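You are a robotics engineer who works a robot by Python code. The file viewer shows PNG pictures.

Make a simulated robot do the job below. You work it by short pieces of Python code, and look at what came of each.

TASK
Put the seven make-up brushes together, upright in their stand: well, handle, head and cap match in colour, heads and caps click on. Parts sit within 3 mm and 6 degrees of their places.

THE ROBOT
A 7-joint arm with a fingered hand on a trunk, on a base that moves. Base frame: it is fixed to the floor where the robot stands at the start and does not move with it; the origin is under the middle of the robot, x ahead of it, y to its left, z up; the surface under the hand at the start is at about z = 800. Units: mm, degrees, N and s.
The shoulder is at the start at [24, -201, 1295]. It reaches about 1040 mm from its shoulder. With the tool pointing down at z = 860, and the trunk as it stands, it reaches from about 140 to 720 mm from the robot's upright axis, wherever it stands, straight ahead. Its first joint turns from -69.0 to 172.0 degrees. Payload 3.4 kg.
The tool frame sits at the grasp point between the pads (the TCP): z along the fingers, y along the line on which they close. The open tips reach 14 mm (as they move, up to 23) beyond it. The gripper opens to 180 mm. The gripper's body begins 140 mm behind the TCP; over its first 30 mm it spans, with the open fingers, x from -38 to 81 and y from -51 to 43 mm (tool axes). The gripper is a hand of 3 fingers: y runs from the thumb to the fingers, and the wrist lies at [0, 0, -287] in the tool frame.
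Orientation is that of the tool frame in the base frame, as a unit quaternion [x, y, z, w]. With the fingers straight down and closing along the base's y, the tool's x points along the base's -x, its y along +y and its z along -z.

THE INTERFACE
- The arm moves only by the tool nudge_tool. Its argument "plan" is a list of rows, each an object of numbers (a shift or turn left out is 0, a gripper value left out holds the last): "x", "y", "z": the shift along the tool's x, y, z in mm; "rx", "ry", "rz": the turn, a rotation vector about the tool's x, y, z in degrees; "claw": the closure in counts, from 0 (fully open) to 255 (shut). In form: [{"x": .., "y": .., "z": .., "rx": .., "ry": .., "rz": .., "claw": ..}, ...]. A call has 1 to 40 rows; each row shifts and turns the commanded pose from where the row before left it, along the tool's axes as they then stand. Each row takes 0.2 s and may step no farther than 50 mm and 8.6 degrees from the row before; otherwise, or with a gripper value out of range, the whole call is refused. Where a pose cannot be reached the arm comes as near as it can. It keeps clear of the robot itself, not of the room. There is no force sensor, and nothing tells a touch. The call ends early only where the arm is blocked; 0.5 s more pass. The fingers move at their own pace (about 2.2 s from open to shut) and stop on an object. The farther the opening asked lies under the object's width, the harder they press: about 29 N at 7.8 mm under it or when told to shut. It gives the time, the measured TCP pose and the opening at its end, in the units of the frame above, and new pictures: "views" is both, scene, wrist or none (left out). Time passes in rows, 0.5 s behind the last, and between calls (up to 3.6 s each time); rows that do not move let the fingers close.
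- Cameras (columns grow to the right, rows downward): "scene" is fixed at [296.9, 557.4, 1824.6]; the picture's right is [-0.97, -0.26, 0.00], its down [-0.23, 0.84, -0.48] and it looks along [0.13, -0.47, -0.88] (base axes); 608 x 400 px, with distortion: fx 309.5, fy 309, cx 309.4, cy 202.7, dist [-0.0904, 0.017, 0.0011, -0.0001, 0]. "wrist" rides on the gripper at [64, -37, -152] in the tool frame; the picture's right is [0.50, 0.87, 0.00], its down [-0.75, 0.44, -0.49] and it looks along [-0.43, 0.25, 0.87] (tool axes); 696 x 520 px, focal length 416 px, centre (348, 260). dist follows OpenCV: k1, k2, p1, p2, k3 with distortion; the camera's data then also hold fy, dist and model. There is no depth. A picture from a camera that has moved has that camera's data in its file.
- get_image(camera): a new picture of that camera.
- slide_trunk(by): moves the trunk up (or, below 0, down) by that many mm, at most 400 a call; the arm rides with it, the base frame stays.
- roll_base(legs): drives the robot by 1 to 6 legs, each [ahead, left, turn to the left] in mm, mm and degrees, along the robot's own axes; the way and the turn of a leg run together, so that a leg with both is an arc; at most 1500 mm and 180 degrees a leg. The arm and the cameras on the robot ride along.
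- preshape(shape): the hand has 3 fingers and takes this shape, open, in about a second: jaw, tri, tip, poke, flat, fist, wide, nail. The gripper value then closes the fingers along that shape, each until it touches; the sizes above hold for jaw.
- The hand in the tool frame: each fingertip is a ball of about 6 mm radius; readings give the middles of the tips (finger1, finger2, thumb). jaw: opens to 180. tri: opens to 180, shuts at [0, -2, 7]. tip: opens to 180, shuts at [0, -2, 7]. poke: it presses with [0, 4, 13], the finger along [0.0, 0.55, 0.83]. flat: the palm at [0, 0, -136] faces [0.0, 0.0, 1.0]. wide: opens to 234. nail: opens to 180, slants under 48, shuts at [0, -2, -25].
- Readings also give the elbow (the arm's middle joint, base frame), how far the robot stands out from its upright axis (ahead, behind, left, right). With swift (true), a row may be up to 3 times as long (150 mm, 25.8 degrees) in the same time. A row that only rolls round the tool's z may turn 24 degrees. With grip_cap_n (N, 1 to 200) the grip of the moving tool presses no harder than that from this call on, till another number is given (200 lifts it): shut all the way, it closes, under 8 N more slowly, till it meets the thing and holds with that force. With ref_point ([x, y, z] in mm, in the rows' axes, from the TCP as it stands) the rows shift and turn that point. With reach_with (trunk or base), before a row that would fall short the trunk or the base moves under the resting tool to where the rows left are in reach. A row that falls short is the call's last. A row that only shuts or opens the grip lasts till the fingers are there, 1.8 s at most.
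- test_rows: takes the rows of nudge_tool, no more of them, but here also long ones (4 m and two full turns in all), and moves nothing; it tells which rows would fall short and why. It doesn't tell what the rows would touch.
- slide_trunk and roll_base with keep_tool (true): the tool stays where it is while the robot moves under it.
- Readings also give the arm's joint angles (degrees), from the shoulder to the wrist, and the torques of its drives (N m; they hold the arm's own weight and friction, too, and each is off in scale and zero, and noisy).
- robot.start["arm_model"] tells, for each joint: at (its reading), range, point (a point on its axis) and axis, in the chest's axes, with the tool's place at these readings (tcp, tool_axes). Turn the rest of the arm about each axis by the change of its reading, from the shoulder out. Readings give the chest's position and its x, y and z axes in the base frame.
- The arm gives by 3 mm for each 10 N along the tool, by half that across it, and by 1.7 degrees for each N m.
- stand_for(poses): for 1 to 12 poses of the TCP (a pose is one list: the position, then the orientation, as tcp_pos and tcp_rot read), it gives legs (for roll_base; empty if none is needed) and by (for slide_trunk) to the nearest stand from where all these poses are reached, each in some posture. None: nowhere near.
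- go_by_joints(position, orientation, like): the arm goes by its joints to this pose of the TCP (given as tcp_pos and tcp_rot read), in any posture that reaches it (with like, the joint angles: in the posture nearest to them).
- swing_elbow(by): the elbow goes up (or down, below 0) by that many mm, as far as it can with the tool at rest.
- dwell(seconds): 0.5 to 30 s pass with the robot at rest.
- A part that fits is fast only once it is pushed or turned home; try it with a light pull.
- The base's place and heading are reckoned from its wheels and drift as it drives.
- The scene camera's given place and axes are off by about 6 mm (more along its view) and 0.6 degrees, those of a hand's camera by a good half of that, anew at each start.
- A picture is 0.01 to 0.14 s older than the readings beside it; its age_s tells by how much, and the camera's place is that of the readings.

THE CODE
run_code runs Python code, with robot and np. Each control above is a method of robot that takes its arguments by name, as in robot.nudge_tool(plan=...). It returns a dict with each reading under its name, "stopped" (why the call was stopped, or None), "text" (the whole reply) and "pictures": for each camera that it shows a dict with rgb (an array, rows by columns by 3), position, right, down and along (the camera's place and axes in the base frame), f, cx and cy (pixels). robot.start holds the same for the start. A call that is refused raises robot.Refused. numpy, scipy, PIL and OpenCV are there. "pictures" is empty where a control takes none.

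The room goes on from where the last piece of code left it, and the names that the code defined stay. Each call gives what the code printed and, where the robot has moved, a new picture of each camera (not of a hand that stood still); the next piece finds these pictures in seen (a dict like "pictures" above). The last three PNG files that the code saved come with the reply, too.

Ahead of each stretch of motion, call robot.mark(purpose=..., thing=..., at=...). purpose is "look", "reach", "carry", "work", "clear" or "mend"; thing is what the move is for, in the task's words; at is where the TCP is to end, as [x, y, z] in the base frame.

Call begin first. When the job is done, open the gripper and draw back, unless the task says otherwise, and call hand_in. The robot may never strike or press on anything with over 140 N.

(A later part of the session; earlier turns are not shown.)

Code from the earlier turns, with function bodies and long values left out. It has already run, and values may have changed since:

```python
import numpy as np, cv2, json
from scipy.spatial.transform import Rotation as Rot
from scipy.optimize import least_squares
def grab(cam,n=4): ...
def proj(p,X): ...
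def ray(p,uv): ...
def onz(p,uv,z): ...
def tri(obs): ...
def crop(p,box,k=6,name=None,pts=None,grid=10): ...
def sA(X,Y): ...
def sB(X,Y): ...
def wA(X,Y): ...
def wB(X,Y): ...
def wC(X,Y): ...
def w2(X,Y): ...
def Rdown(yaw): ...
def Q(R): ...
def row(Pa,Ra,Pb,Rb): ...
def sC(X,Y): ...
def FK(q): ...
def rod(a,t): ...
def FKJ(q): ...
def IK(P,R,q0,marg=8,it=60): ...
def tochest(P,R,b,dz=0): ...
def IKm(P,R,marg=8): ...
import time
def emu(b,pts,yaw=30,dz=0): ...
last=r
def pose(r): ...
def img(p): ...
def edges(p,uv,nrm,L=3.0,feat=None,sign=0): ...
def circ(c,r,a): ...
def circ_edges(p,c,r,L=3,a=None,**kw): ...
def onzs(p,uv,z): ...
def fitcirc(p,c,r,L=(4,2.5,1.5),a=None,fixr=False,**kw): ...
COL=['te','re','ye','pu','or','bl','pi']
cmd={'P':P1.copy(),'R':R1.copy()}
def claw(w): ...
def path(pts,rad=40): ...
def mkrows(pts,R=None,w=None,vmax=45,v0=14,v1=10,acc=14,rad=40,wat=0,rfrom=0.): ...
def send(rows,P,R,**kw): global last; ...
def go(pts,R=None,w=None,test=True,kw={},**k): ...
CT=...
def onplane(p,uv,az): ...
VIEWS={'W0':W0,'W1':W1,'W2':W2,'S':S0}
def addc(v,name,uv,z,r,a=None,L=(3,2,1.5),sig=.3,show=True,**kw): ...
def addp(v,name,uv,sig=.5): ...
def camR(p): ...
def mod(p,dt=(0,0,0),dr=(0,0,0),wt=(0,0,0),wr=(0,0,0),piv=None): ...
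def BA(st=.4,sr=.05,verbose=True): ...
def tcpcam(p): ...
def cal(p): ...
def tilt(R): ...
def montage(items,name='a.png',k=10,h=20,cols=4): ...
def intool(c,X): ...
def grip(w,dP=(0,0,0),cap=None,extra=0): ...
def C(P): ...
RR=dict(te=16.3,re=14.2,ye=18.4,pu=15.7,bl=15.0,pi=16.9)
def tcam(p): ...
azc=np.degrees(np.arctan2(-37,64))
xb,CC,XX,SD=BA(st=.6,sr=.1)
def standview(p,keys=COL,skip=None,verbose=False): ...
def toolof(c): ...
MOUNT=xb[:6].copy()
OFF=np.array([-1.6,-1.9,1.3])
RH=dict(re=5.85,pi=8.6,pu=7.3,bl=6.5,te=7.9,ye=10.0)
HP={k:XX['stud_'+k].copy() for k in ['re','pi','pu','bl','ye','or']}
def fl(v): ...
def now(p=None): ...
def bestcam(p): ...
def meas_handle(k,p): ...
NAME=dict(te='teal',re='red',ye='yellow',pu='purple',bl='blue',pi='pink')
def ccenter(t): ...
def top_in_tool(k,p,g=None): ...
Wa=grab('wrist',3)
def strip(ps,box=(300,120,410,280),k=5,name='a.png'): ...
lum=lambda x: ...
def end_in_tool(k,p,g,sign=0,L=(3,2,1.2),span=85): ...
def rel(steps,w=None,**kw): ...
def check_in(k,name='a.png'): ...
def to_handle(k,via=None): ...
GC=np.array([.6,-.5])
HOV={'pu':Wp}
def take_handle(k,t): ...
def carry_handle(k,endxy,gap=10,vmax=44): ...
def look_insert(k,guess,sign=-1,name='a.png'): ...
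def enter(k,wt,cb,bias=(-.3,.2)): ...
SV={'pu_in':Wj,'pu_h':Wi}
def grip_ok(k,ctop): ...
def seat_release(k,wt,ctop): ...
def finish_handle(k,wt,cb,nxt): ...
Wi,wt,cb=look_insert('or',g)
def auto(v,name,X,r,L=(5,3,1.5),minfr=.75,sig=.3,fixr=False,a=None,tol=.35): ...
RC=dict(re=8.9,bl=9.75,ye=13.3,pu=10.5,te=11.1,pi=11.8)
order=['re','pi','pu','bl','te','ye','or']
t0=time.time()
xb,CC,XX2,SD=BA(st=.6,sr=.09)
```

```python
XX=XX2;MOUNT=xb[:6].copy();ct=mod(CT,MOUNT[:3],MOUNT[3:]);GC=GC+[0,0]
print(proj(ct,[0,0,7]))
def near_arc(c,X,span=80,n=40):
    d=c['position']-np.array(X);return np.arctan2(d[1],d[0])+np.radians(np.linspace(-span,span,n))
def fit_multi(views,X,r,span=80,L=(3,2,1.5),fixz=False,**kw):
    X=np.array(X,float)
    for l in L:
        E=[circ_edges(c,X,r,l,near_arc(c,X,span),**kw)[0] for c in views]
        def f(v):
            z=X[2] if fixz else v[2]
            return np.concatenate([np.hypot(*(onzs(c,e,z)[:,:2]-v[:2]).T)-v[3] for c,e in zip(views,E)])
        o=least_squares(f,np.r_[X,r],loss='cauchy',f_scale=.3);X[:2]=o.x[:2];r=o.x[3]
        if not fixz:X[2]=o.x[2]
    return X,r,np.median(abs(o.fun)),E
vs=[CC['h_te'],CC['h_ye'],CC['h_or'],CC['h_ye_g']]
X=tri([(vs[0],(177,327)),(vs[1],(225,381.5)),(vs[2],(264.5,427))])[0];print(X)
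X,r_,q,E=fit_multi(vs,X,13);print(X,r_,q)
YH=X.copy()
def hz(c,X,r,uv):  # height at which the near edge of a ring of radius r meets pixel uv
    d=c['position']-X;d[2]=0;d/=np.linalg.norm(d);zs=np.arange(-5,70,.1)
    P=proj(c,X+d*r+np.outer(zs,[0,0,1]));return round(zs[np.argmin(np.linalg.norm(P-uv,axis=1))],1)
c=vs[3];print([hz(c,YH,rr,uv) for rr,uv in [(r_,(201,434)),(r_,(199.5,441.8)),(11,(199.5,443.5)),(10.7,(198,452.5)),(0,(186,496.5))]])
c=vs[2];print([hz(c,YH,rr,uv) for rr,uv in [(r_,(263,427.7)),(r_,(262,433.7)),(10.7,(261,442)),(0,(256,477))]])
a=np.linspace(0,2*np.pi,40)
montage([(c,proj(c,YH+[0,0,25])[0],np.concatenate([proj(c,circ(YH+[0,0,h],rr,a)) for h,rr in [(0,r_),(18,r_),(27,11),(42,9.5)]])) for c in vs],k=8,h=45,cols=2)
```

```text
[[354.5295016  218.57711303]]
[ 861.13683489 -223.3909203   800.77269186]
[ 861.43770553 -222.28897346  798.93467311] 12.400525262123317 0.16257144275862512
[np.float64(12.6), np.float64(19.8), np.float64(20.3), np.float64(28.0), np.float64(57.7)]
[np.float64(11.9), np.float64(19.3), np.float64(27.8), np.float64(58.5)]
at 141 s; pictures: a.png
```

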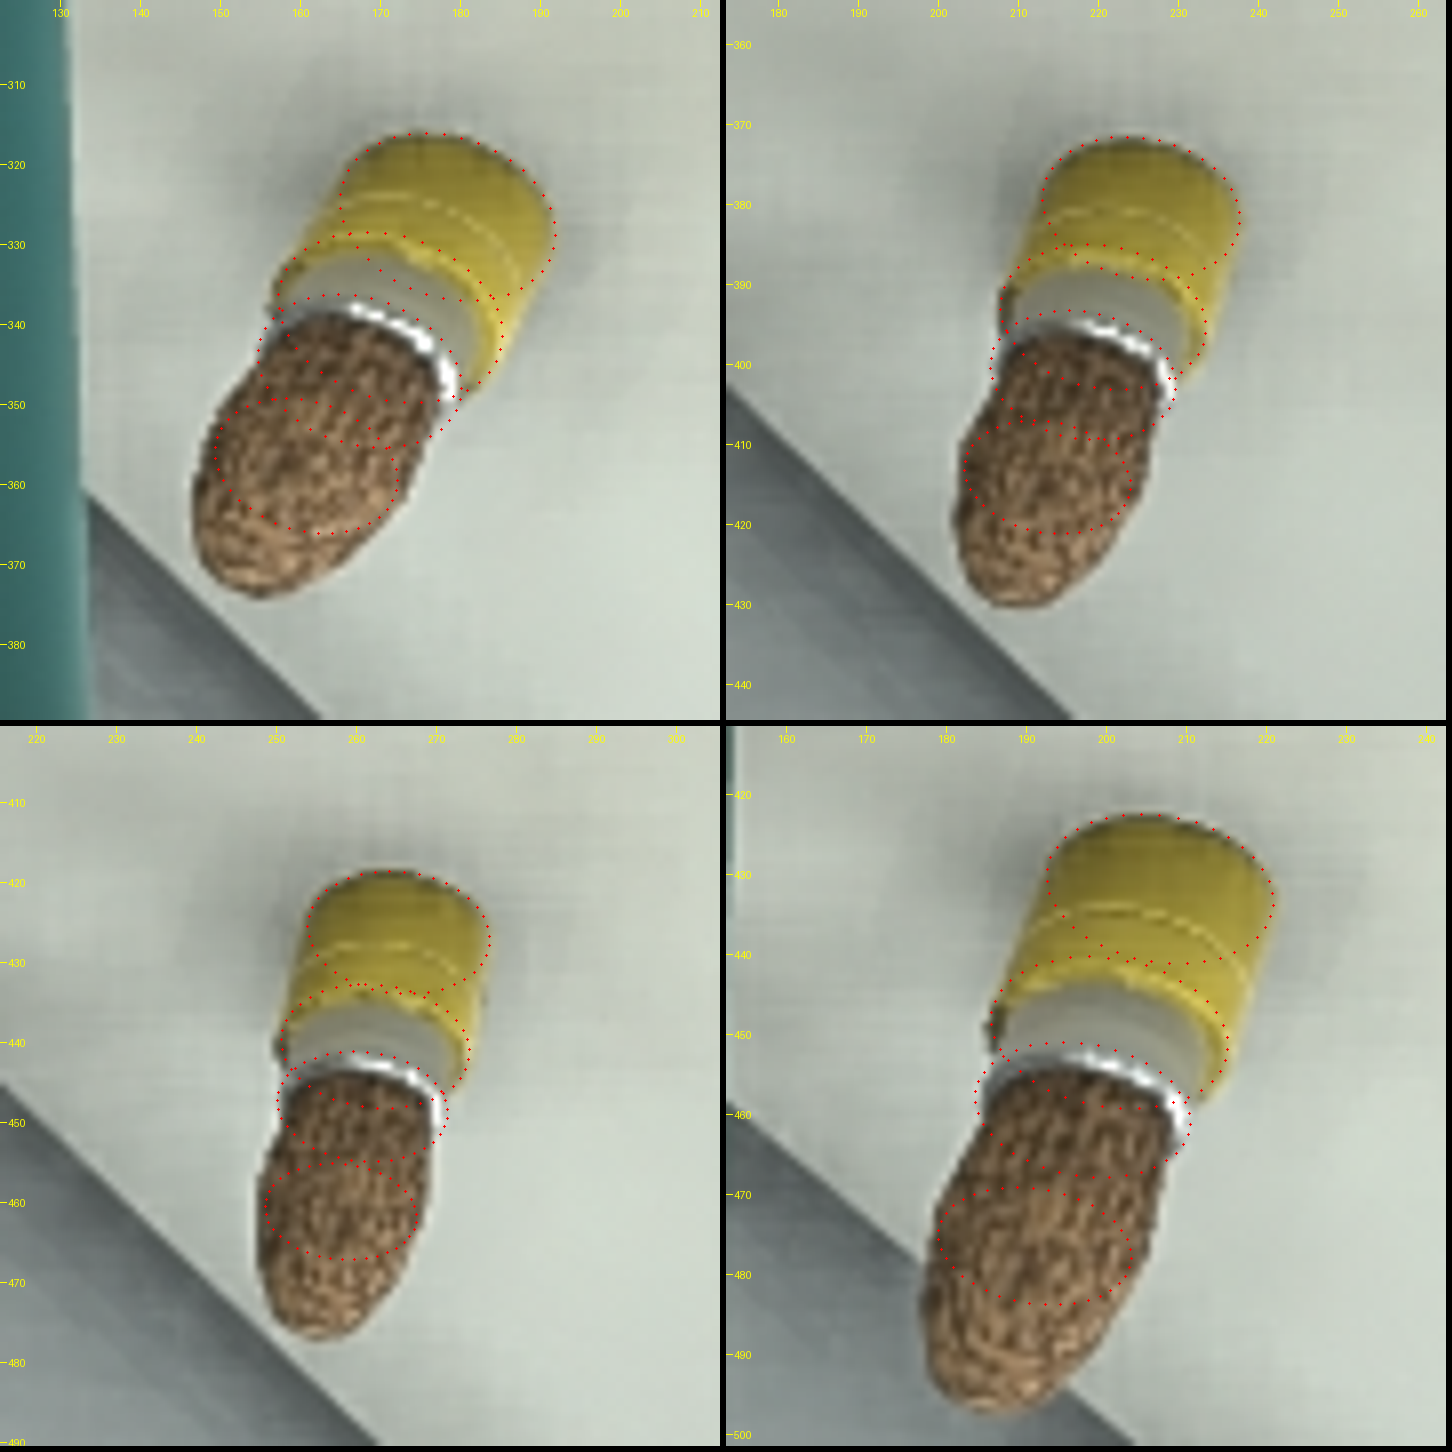

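```python
def line_edge(c,p0,p1,n=15,L=5):
    uv=np.linspace(p0,p1,n);t=np.array(p1,float)-p0;nr=np.array([t[1],-t[0]])/np.linalg.norm(t)
    return edges(c,uv,np.tile(nr,(n,1)),L)[0]
for v,a,b in [('h_te',(140,368),(290,512)),('h_or',(140,372),(290,512)),('h_ye',(145,372),(290,512))]:
    e=line_edge(CC[v],a,b,5);print(v,onzs(CC[v],e,799.5).round(1)[:,:2].tolist())
crop(HOV['te'],(0,220,330,520),4,'a.png',grid=20)
S4=grab('scene',5);crop(S4,(215,215,325,330),9,'b.png')
Pm,Rm=pose(last);print(Pm,proj(CC['S'],[Pm+[0,0,287],Pm+[0,0,287]+[50,0,0],Pm+[0,0,287]+[100,0,0]]))
```

```text
h_te [[928.9, -202.0], [930.9, -144.1], [933.1, -78.7], [936.0, -4.2], [938.8, 81.0]]
h_or [[923.4, -351.0], [925.3, -293.7], [927.9, -229.0], [930.3, -155.8], [933.6, -71.8]]
h_ye [[926.3, -271.5], [928.5, -214.7], [930.7, -151.0], [933.4, -78.7], [936.6, 3.9]]
[461.6 414.  896. ] [[253.5161012  276.58265521]
 [231.54909593 270.69853595]
 [210.17715034 264.89564467]]
at 141 s; pictures: a.png, b.png
```

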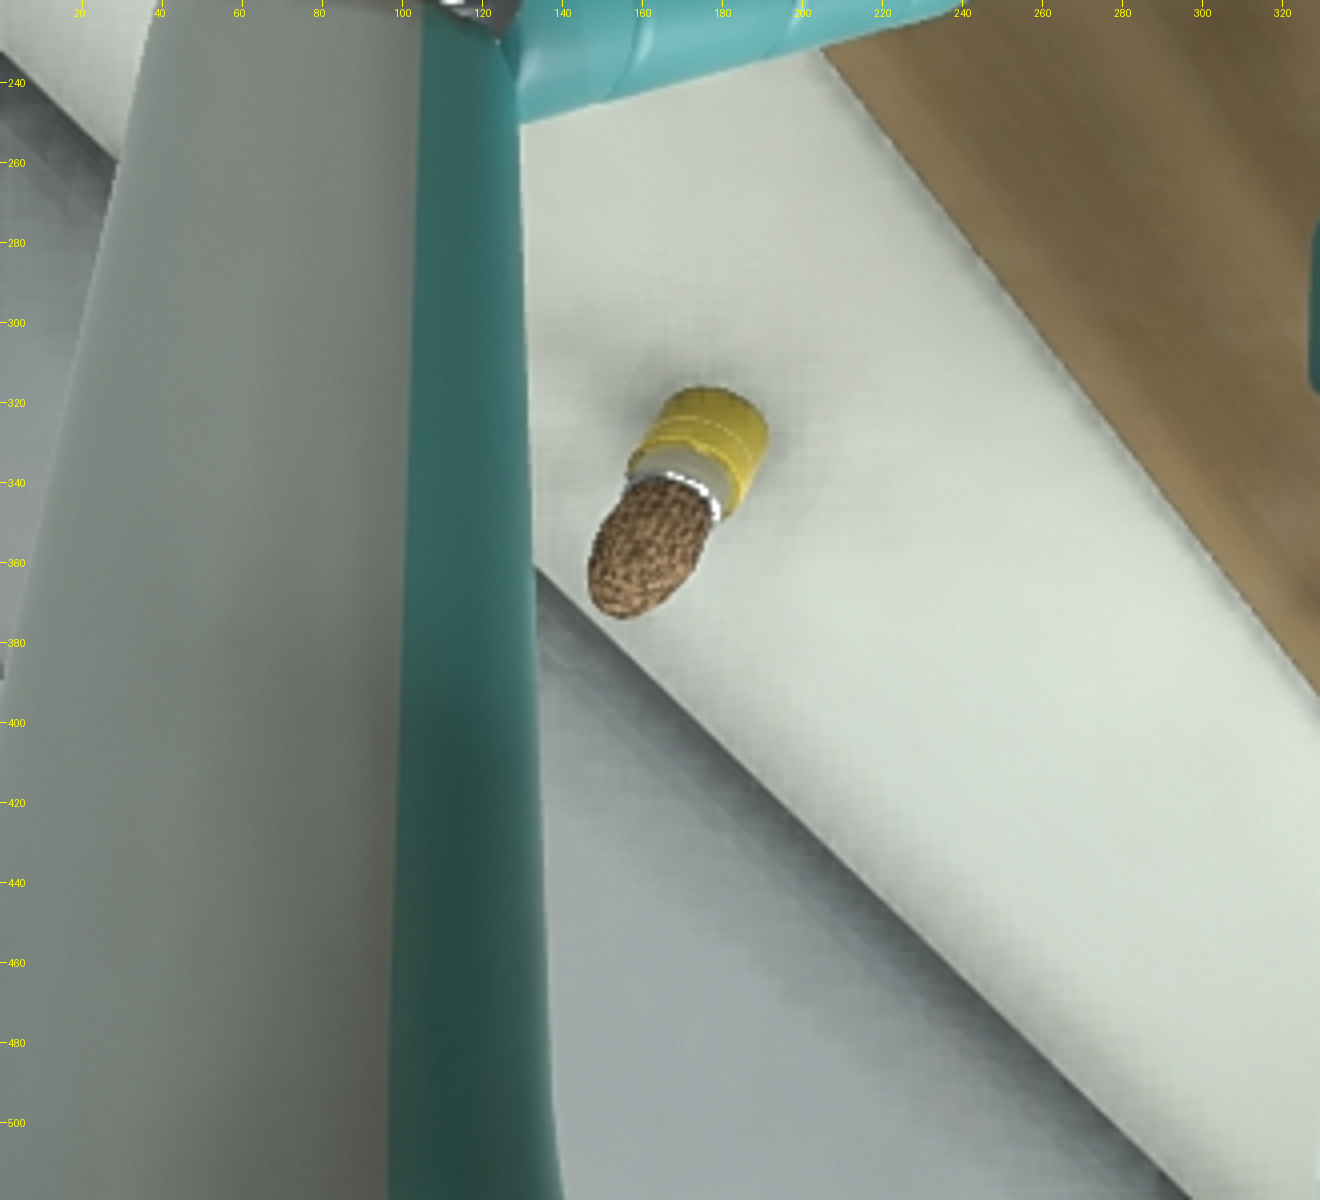

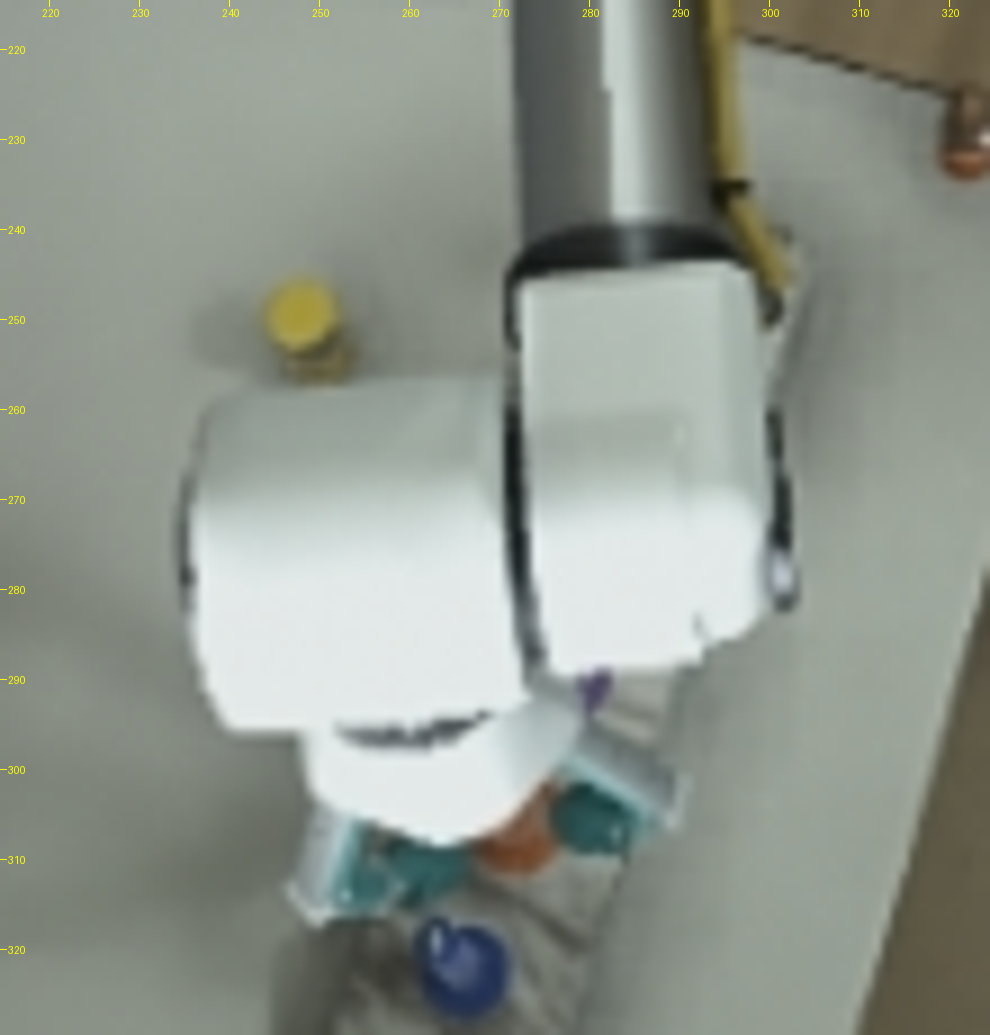

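```python
g=cmd['R']@np.r_[GC,0];p0=cmd['P'].copy()
tg=C([YH[0],YH[1],880])-g
pts=[[p0[0],p0[1],987],[600,180,975],[tg[0]-12,tg[1]+12,925],tg]
rows,P,R=mkrows(pts+[tg-[0,0,62]],None,44,v0=16,acc=15,vmax=48,v1=8,rad=[32,120,30,5])
print(len(rows),robot.test_rows(plan=rows)['text'])
chp=np.array(last['chest position']);cha=np.array(last['chest axes']).T
for z in (880,820):
    q,e,pts_=IK(cha.T@(np.array([861,-222,z])-chp),cha.T@cmd['R'],[66,70,-75,60,85,-80,-60],marg=2);E=(cha@pts_.T).T+chp
    print(q.round(),round(e,1),'elbow',E[3].round(),'wrist',E[5].round(),'shoulder',E[1].round())
```

```text
22 every row is in reach
fingertips at the last pose, as now bent (base frame): [[839.0, -221.0, 812.0], [872.0, -202.0, 812.0], [872.0, -240.0, 812.0]]
[  56.   83.  -76.   39.  104.  -74. -106.] 0.4 elbow [ 504. -208. 1257.] wrist [ 861. -222. 1167.] shoulder [ 142.  -77. 1295.]
[  49.   71.  -63.   20.   99.  -73. -116.] 1.8 elbow [ 510. -150. 1204.] wrist [ 859. -221. 1107.] shoulder [ 142.  -77. 1295.]
at 141 s; pictures: scene, wrist
```

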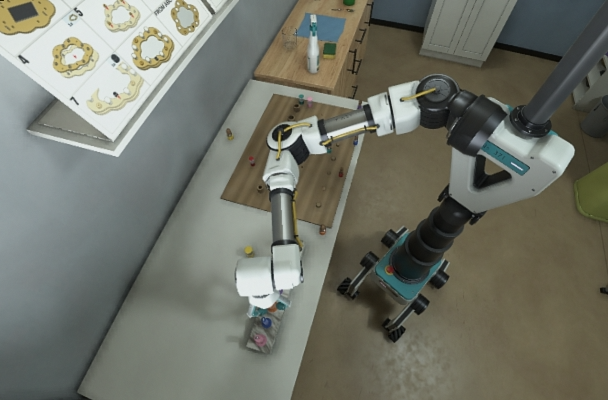

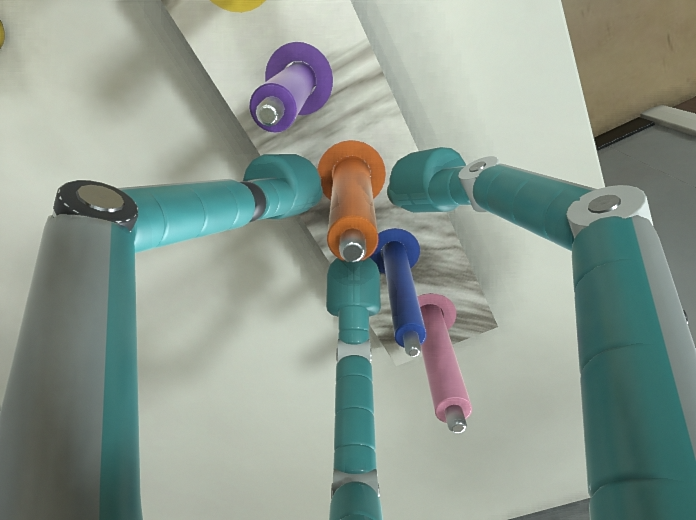

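```python
robot.mark(purpose='reach',thing='yellow head',at=fl([YH[0],YH[1],820]))
tg=C([YH[0],YH[1],955])-g
r=go([[p0[0],p0[1],987],[620,170,975],tg],w=44,v0=16,acc=15,vmax=48,v1=8,rad=[32,120],wat=3)
print(r['elbow'],r['trunk travel left (down, up)'],r['stands out'])
Wy0=grab('wrist',3);S5=grab('scene',3);crop(S5,(140,20,290,170),7,'a.png')
```

```text
t 146.0 stop None cmd [ 863.3 -219.7  953.7] meas-cmd [-3.5 -1.3  1.4] rot [-0.14  0.08 -0.09] w 42.8 q [57.2, 91.2, -66.4, 52.8, 96.2, -82.2, -98.7]
[487.4, -252.3, 1293.2] [-401.0, 142.0] [356.0, 279.0, 249.0, 964.0]
at 146 s; pictures: scene, wrist, a.png
```

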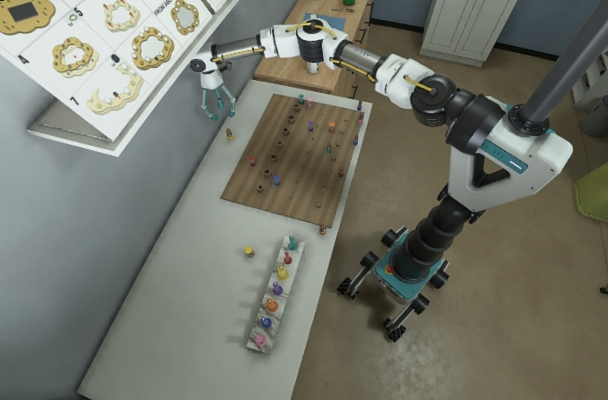

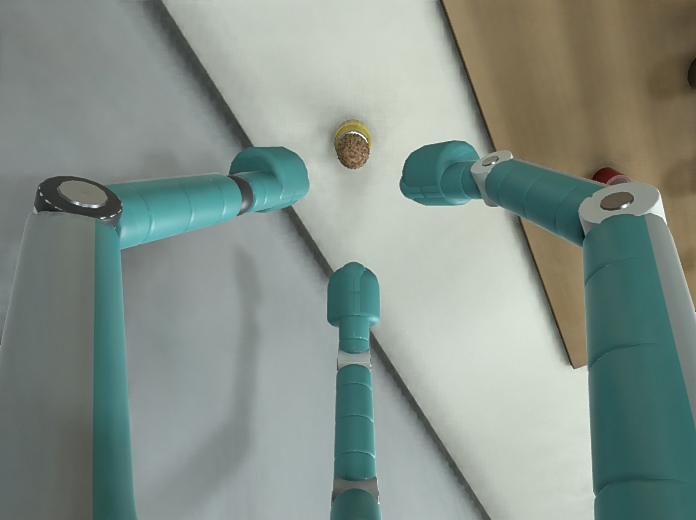

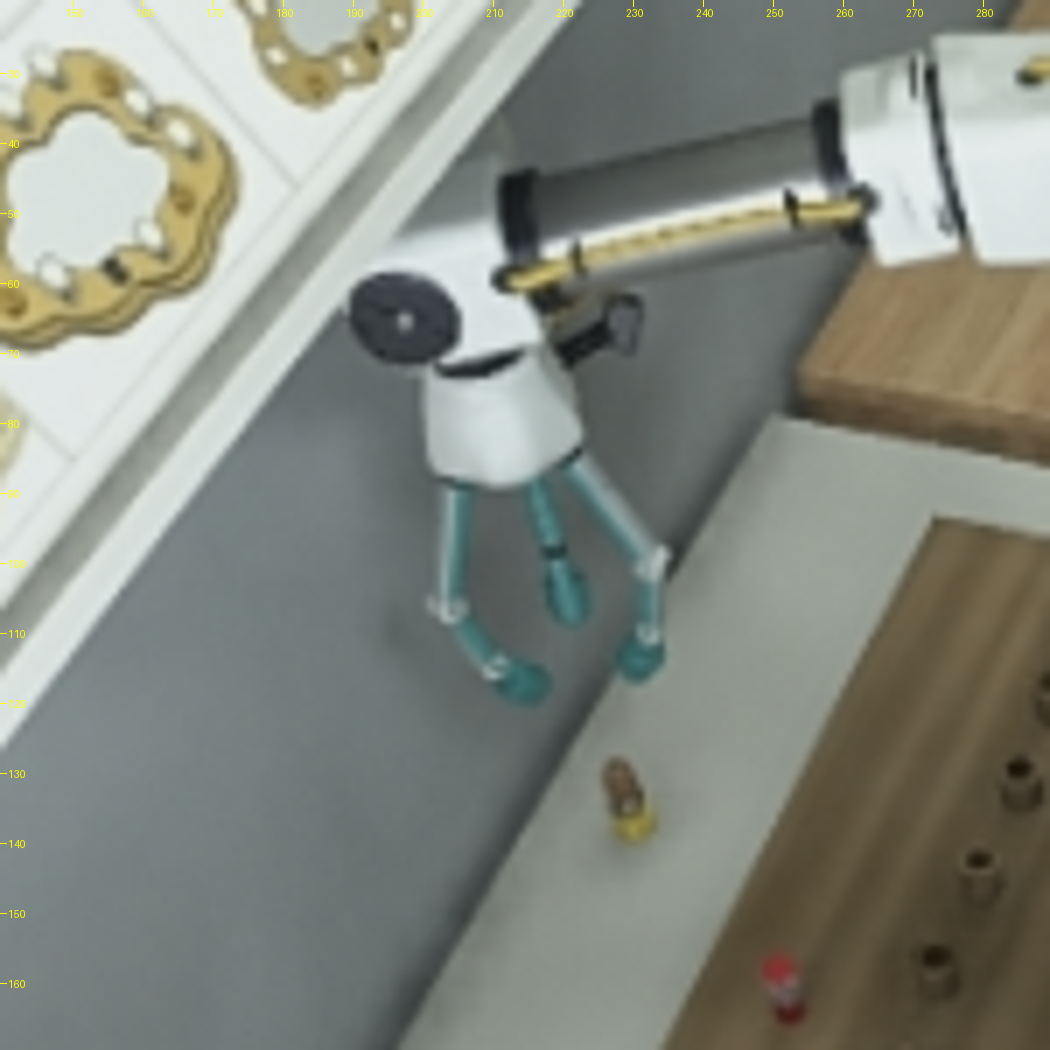

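```python
def trunk(by,**kw):
    global last
    r=robot.slide_trunk(by=by,**kw);last=r
    if not kw: cmd['P']=cmd['P']+[0,0,by]
    Pm,Rm=pose(r);print('trunk t',r['time_s'],r['stopped'],'meas-cmd',(Pm-cmd['P']).round(1),'rot',Rot.from_matrix(Rm@cmd['R'].T).as_rotvec(degrees=True).round(2),r['trunk travel left (down, up)'],r['joint angles'])
    return r
r=trunk(-75)
Wy1=grab('wrist',4)
c0,c1=cal(Wy0),cal(Wy1)
X,r_,q,E=fit_multi([c1],YH,12.4,fixz=True,span=85);print(X,r_,q,intool(c1,X))
X2,r2,q,E2=fit_multi([c0,c1]+vs,YH,12.4,span=80);print(X2,r2,q)
print(toolof(c1)[0]-cmd['P'])
a=np.linspace(0,2*np.pi,40)
montage([(Wy1,proj(c1,X+[0,0,25])[0],E[0]),(Wy1,proj(c1,X+[0,0,25])[0],np.concatenate([proj(c1,circ(X+[0,0,h],rr,a)) for h,rr in [(19.5,r_),(28,10.7)]]))],k=9,h=45)
```

```text
trunk t 147.4 None meas-cmd [-2.3 -2.6  3.2] rot [-0.22 -0.06 -0.09] [-326.0, 217.0] [57.7, 92.9, -66.9, 54.3, 98.0, -81.0, -98.9]
[ 861.17700946 -222.04063555  798.93467311] 12.278362327923942 0.15961412396564256 [ 0.17865468  1.32410455 82.94357734]
[ 861.61126418 -222.13891355  798.68564488] 12.355892004368963 0.19206459919713392
[-1.26212091 -3.19144197  3.1805444 ]
at 147 s; pictures: scene, wrist, a.png
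```

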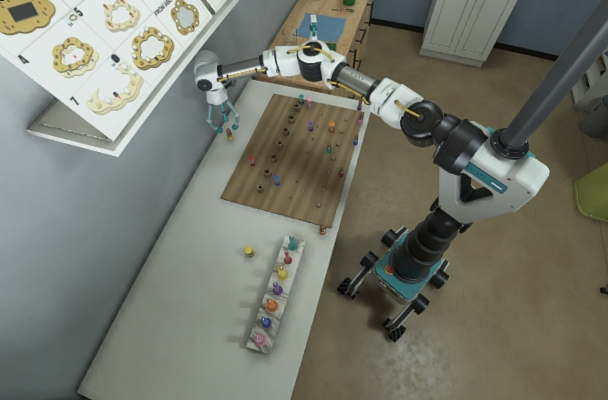

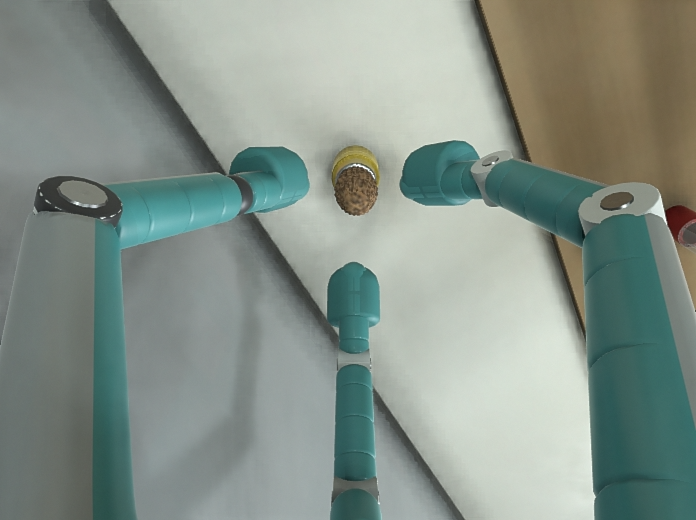

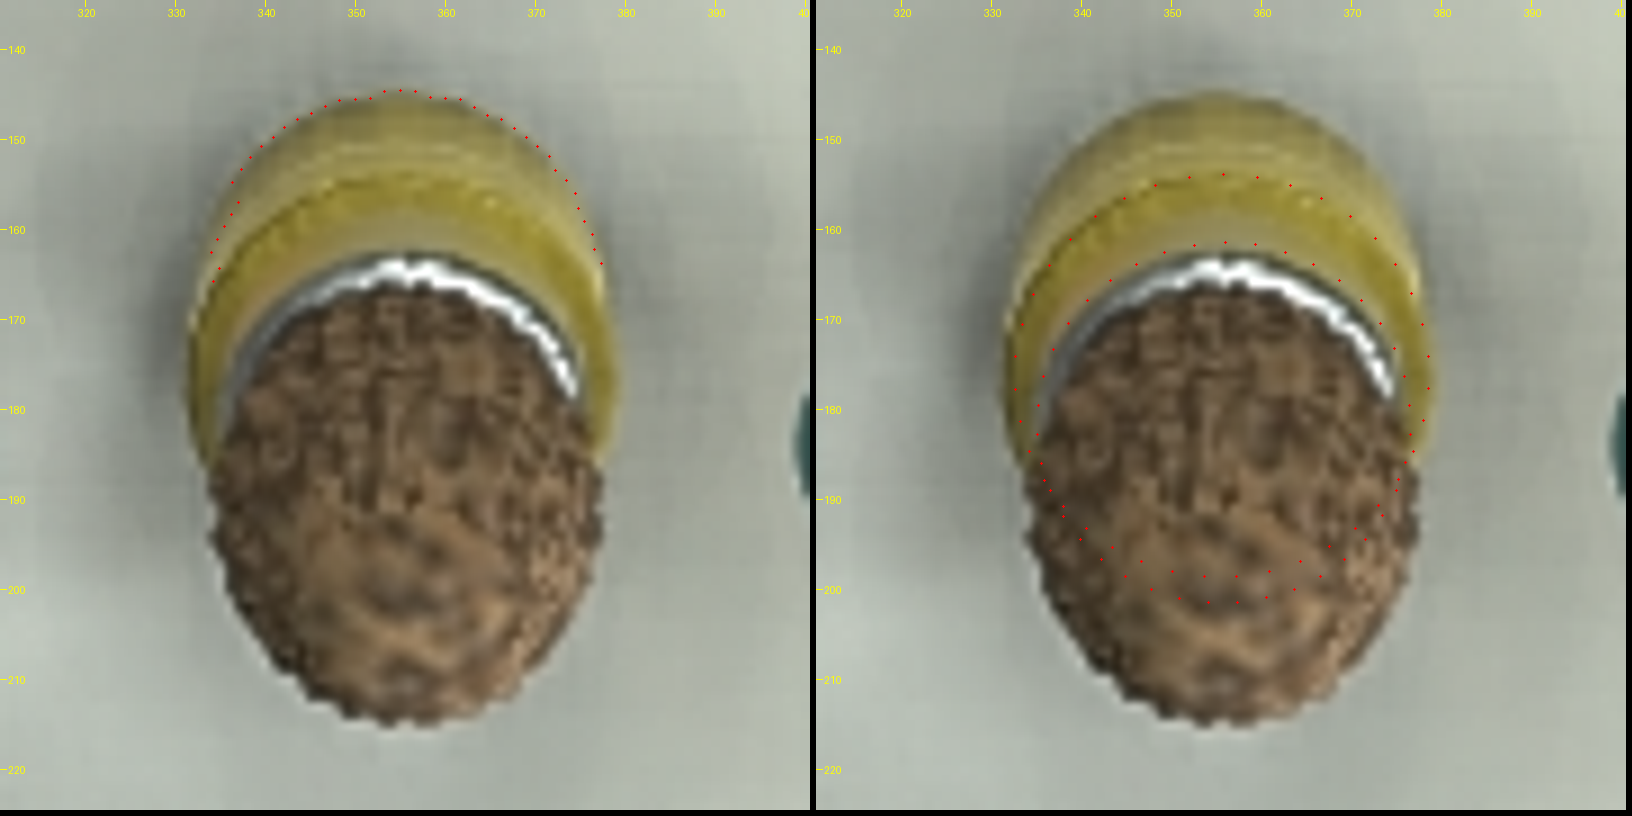

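```python
GC=np.array([.6,-.3]);ZB=20.
RC_={'ye':12.45}
def base_in_tool(p,r,g,z,span=70,L=(4,2,1.3),fixr=True,**kw):
    tc=tcam(p);X,rr,q,e=fitcirc(tc,np.r_[g,z],r,L=L,a=np.radians(azc+np.linspace(-span,span,50)),fixr=fixr,**kw);return X,rr,q,e
def down_to(t,z,w):
    d=cmd['R']@np.array([t[0]-GC[0],t[1]-GC[1],t[2]-z])
    rows,P,R=mkrows([cmd['P']+[d[0],d[1],-18],cmd['P']+d],vmax=22,v0=12,v1=4,acc=7,rad=10)
    rows[-1]['claw']=claw(w);rows+=[{'x':0.}]
    t_=robot.test_rows(plan=rows)['text'];assert t_.startswith('every'),t_
    return send(rows,P,R,grip_cap_n=6)
t=intool(c1,X)
r=down_to(t,ZB,35);print(r['trunk travel left (down, up)'])
Wy2=grab('wrist',4);c2=cal(Wy2);print('by pose',intool(c2,X),toolof(c2)[0]-cmd['P'])
Xb,rr,q,e=base_in_tool(Wy2,12.3,GC,ZB,fixr=False,span=85);print(Xb,rr,q)
Xs,rs,q,e2=base_in_tool(Wy2,12.5,GC,ZB-19.5,fixr=False,span=110,L=(3,2,1.3));print(Xs,rs,q)
crop(Wy2,(295,150,415,295),7,'a.png',pts=np.r_[e,e2])
```

```text
t 149.1 stop None cmd [ 862.9 -218.   815.8] meas-cmd [-2.6 -1.   1.5] rot [-0.14  0.08 -0.09] w 35.2 q [52.2, 89.3, -70.6, 50.5, 103.1, -73.2, -100.7]
[-328.0, 215.0]
by pose [ 0.59073507 -1.36845371 17.3722697 ] [-1.80885588 -2.46619008  0.54613159]
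[-0.92406099 -0.27120045 20.        ] 13.180576304407177 0.07216271997183821
[-0.55107193 -0.79300786  0.5       ] 12.795266376131396 0.15924623951879102
at 149 s; pictures: scene, wrist, a.png
```

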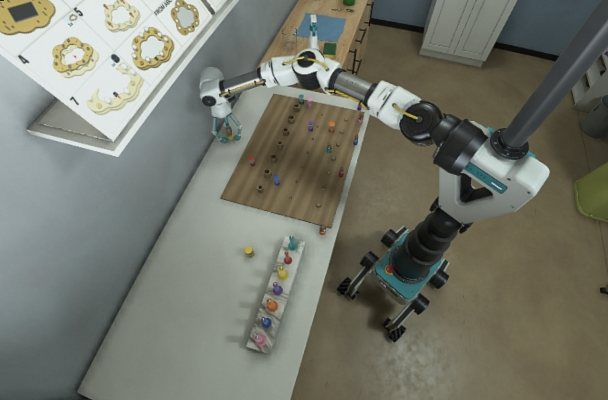

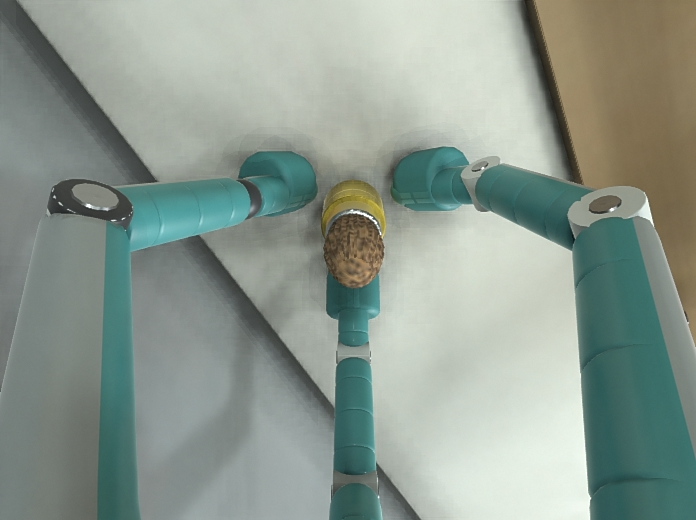

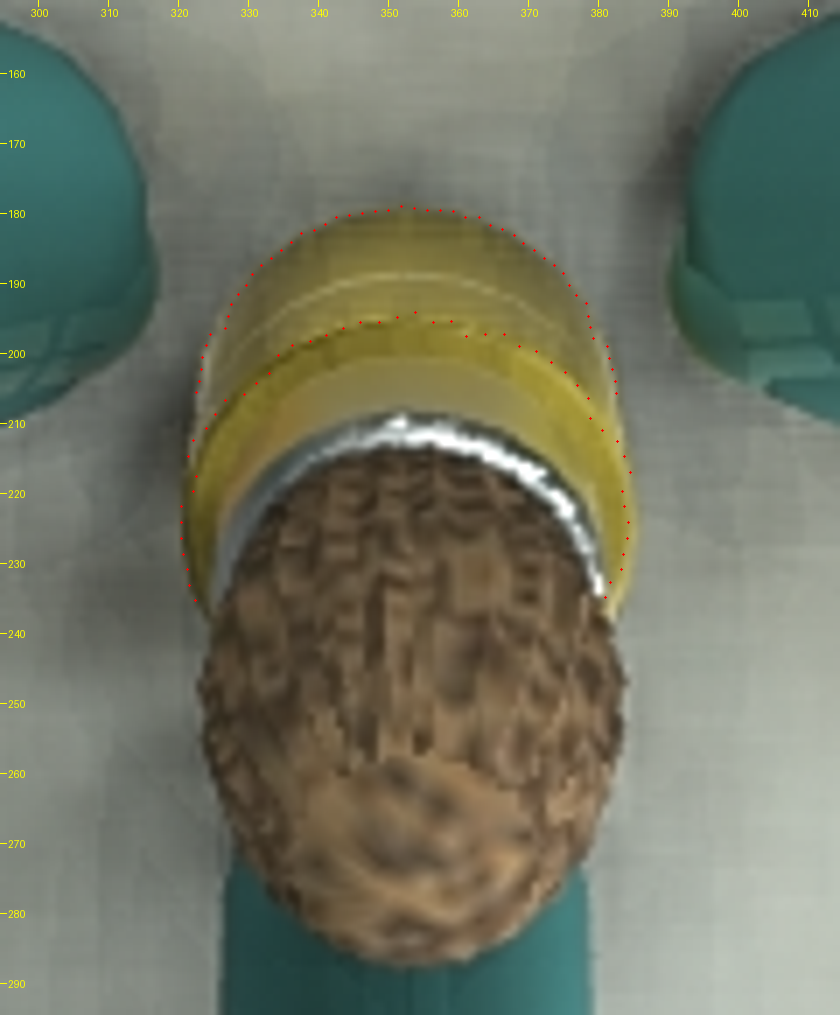

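```python
r=grip(17.5,cmd['R']@np.array([-.1,-.7,-1.6]),cap=6,extra=2);print(ccenter(r['fingertips']))
Wy3=grab('wrist',4);c3=cal(Wy3);print('by pose',intool(c3,X))
Xb,rr,q,e=base_in_tool(Wy3,12.4,GC,19.5,span=55);print(Xb,rr,q)
Xs,rs,q,e2=base_in_tool(Wy3,12.6,GC,0,fixr=False,span=110,L=(3,2,1.3));print(Xs,rs,q)
strip([Wy2,Wy3],(295,150,415,295),6)
```

```text
t 151.3 stop None cmd [ 863.3 -218.6  817.4] meas-cmd [-2.4 -1.1  2.4] rot [-0.25  0.05 -0.09] w 22.8 q [52.3, 89.5, -70.4, 50.9, 102.9, -73.4, -100.5]
tips [[12.9, 8.1, 7.3], [-16.2, 9.5, 6.8], [-0.7, -15.9, 6.9]]
(array([-2. ,  0.7]), np.float64(16.7))
by pose [ 1.84283195 -0.919521   19.92755265]
[-0.67252326  0.70815153 19.5       ] 12.4 0.13686352149932457
[ 1.12378695 -1.27871805  0.        ] 12.445135254714526 0.282790658922762
at 151 s; pictures: scene, wrist, a.png
```

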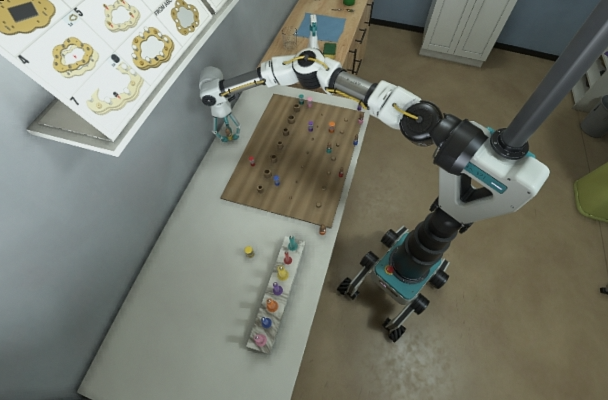

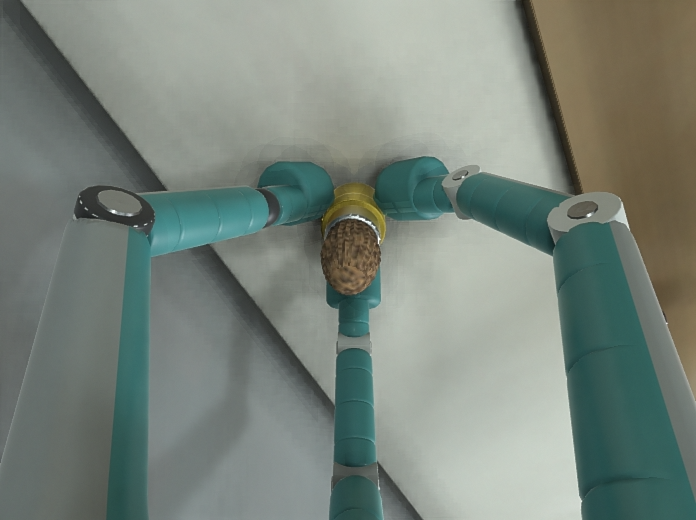

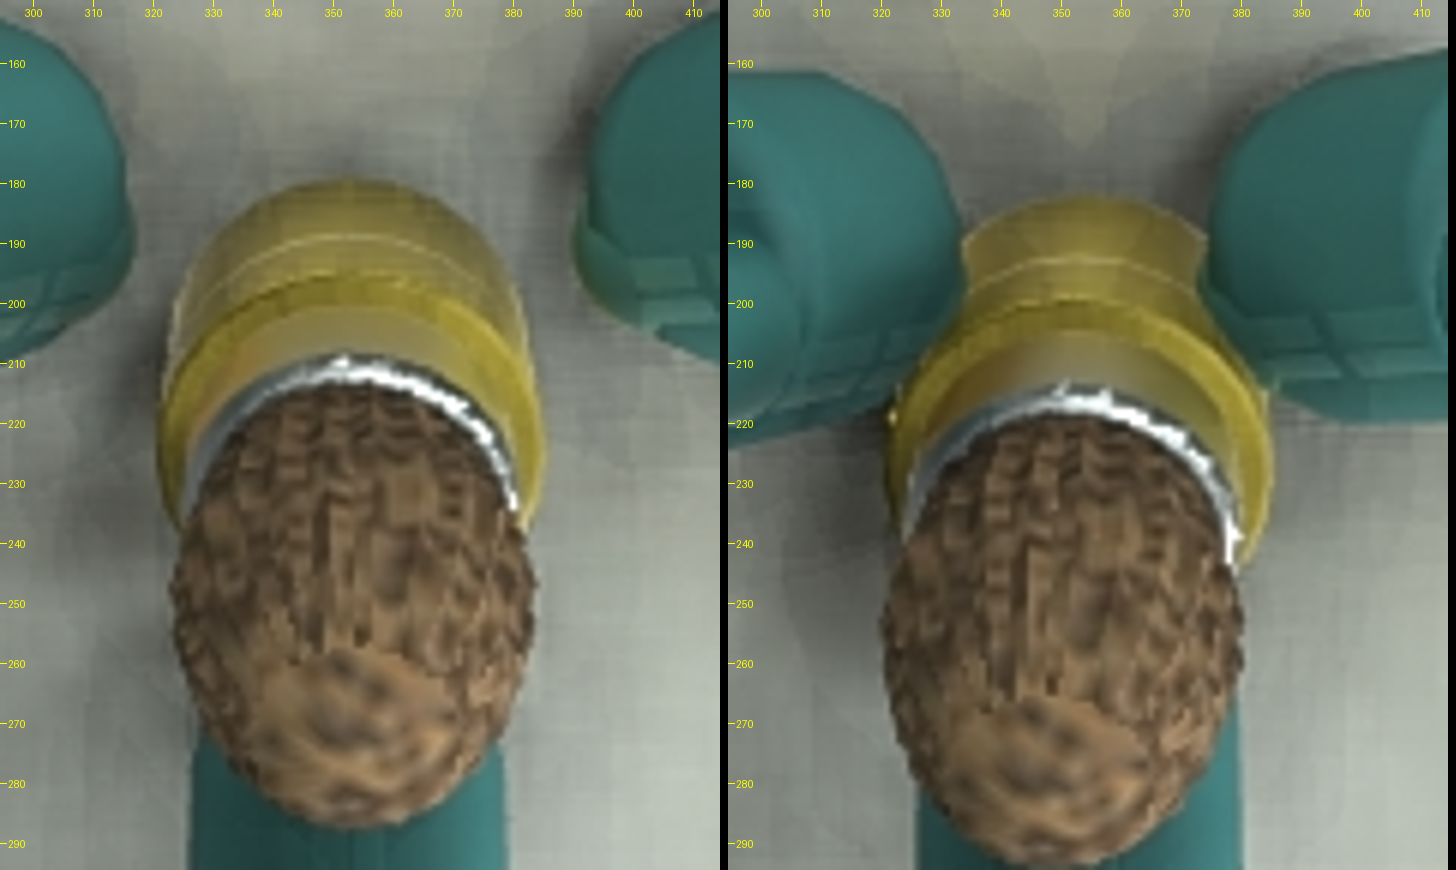

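```python
robot.mark(purpose='carry',thing='yellow head',at=fl([XX['well_ye'][0],XX['well_ye'][1],930]))
r=trunk(110);print(r['gripper_width'],r['fingertips'])
Wy4=grab('wrist',4)
Xb,rr,q,e=base_in_tool(Wy4,12.4,GC,19.5,span=50);print(Xb,rr,q)
strip([Wy3,Wy4],(295,150,415,305),6)
```

```text
trunk t 153.3 None meas-cmd [-1.3  0.1  0.6] rot [-0.17  0.19  0.02] [-438.0, 105.0] [26.3, 85.7, -40.1, 47.8, 96.4, -76.9, -100.6]
23.7 [[12.9, 8.1, 7.3], [-15.4, 9.5, 6.1], [-0.7, -15.9, 6.9]]
[-1.14947492  0.71974444 19.5       ] 12.4 0.06715327596566212
at 153 s; pictures: scene, wrist, a.png
```

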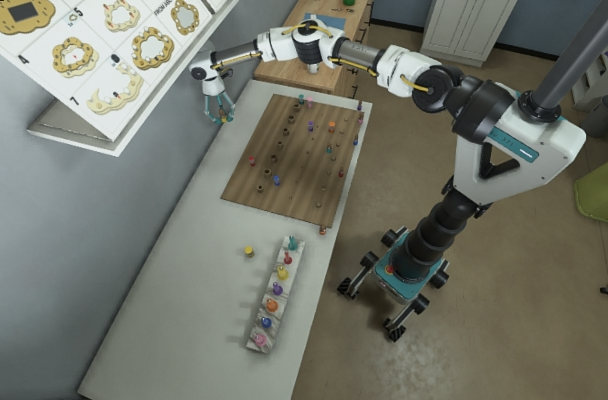

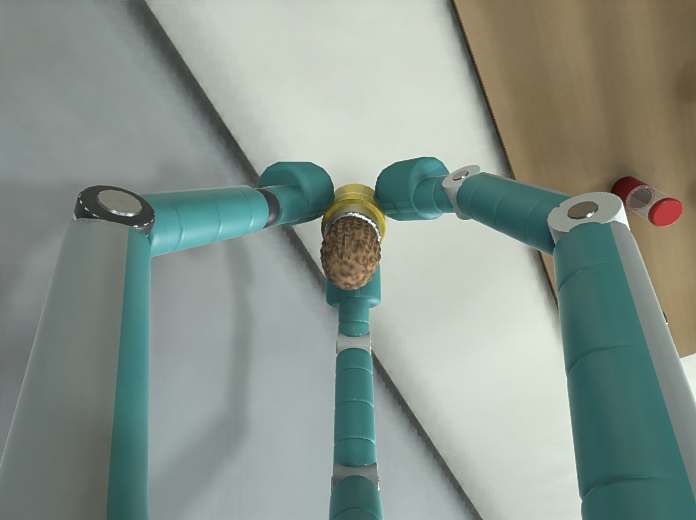

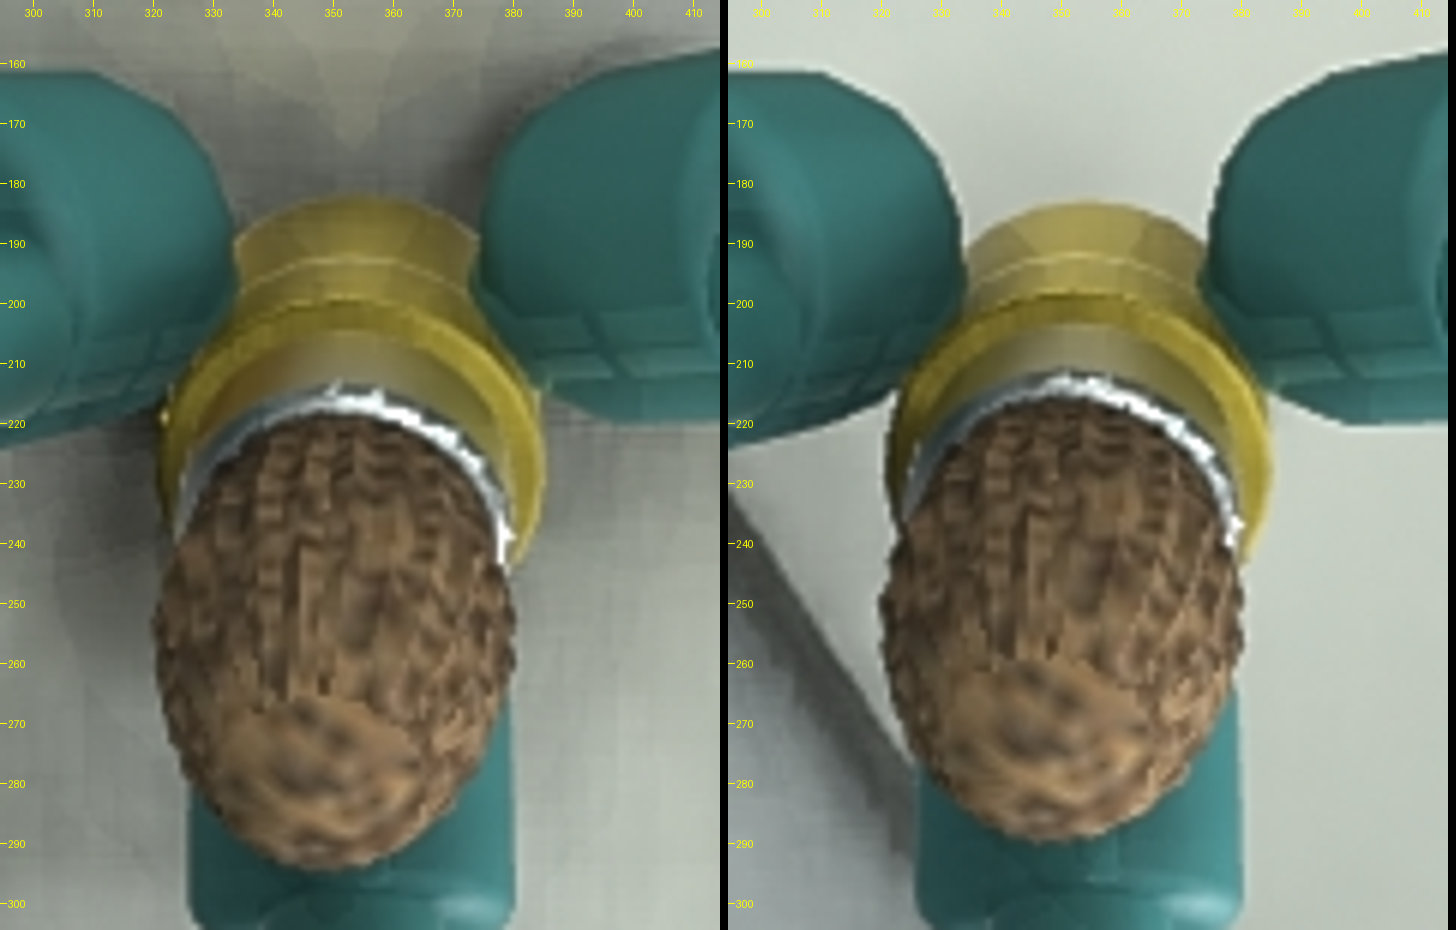

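```python
def standview(p,keys=COL,verbose=False,usecmd=True):
    c0=cal(p);c=c0
    for it,L in enumerate([(5,3),(2,1.5)]):
        U=[];X=[];W=[];ks=[]
        for k in keys:
            u=proj(c,XX['well_'+k])[0]
            if not(25<u[0]<670 and 25<u[1]<495):continue
            cc,rr,q,e=fitcirc(c,XX['well_'+k],RR[k],L=L,fixr=True)
            res=np.abs(np.hypot(*(onzs(c,e,cc[2])-cc)[:,:2].T)-RR[k]);fr=(res<.35).mean()
            if verbose and it:print(k,round(fr,2),(cc-XX['well_'+k]).round(2))
            if fr>.42:U.append(proj(c,cc)[0]);X.append(XX['well_'+k]);W.append(.15 if fr>.7 else .3);ks.append(k)
        if not U: return c0,[],np.zeros(6)
        zc=cmd['P'][2]+OFF[2]
        def f(d):
            m=mod(c0,d[:3],d[3:])
            return np.r_[((proj(m,X)-U)/np.array(W)[:,None]).ravel(),d[:3]/.6,d[3:]/.08,[(toolof(m)[0][2]-last['tcp_pos'][2]+1.2)/.7] if usecmd else []]
        o=least_squares(f,np.zeros(6),loss='soft_l1',f_scale=2);c=mod(c0,o.x[:3],o.x[3:])
    return c,ks,o.x
def htop(k): return XX['well_'+k]*[1,1,0]+[0,0,909.8]
def carry_head(k,bxy,zb,via=(),gap=15.5,vmax=44):
    h=htop(k);robot.mark(purpose='carry',thing=NAME[k]+' head',at=fl(h+[0,0,zb]))
    tg=C(h-cmd['R']@np.r_[bxy,zb+gap])-[.4,.3,0]
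    pts=[C(v) for v in via]+[tg+[0,0,45],tg]
    return go(pts,v0=8,acc=9,vmax=vmax,v1=5,rad=[60]*(len(pts)-2)+[30])
def look_head(k,g,zb,rc,name='a.png',span=50):
    p=grab('wrist',4);c,ks,dx=standview(p);Pt,Rt=toolof(c);ht=intool(c,htop(k))
    Xb,rr,q,e=base_in_tool(p,rc,g,zb,span=span,L=(3,2,1.3))
    print('wells',ks,'tool-cmd',(Pt-cmd['P']).round(2),'tilt',tilt(Rt),'handle top in tool',ht.round(2),'base',Xb.round(2),round(q,2),'diff',(ht-Xb).round(2),last['fingertips'])
    # model silhouette of the handle
    pts=[]
    for z in np.arange(836,900,3.):
        A=np.r_[htop(k)[:2],z];v=A-c['position'];n=np.cross([0,0,1],v);n/=np.linalg.norm(n);pts+=[A+n*RH[k],A-n*RH[k]]
    crop(p,(295,110,415,305),5,name,pts=np.r_[e,proj(c,pts),proj(c,circ(XX['well_'+k],RR[k],np.radians(240+np.linspace(-100,100,30))))])
    return p,ht,Xb
r=carry_head('ye',Xb[:2],19.5,via=[[620,130,975]])
Wh,ht,Xb=look_head('ye',Xb[:2],19.5,12.4)
```

```text
t 158.7 stop None cmd [459.8 306.8 943.5] meas-cmd [-1.8 -0.4  1.6] rot [0.08 0.14 0.02] w 23.6 q [49.1, 53.2, -53.7, 115.2, 68.9, -100.8, -7.9]
wells ['re', 'ye', 'or', 'bl'] tool-cmd [-0.93 -1.14  1.04] tilt [-0.07  0.09] handle top in tool [-0.7   0.39 34.74] base [-1.11  0.84 19.5 ] 0.11 diff [ 0.42 -0.45 15.24] [[12.9, 8.1, 7.3], [-14.7, 7.4, 6.2], [-0.7, -15.9, 6.9]]
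at 159 s; pictures: scene, wrist, a.png
```

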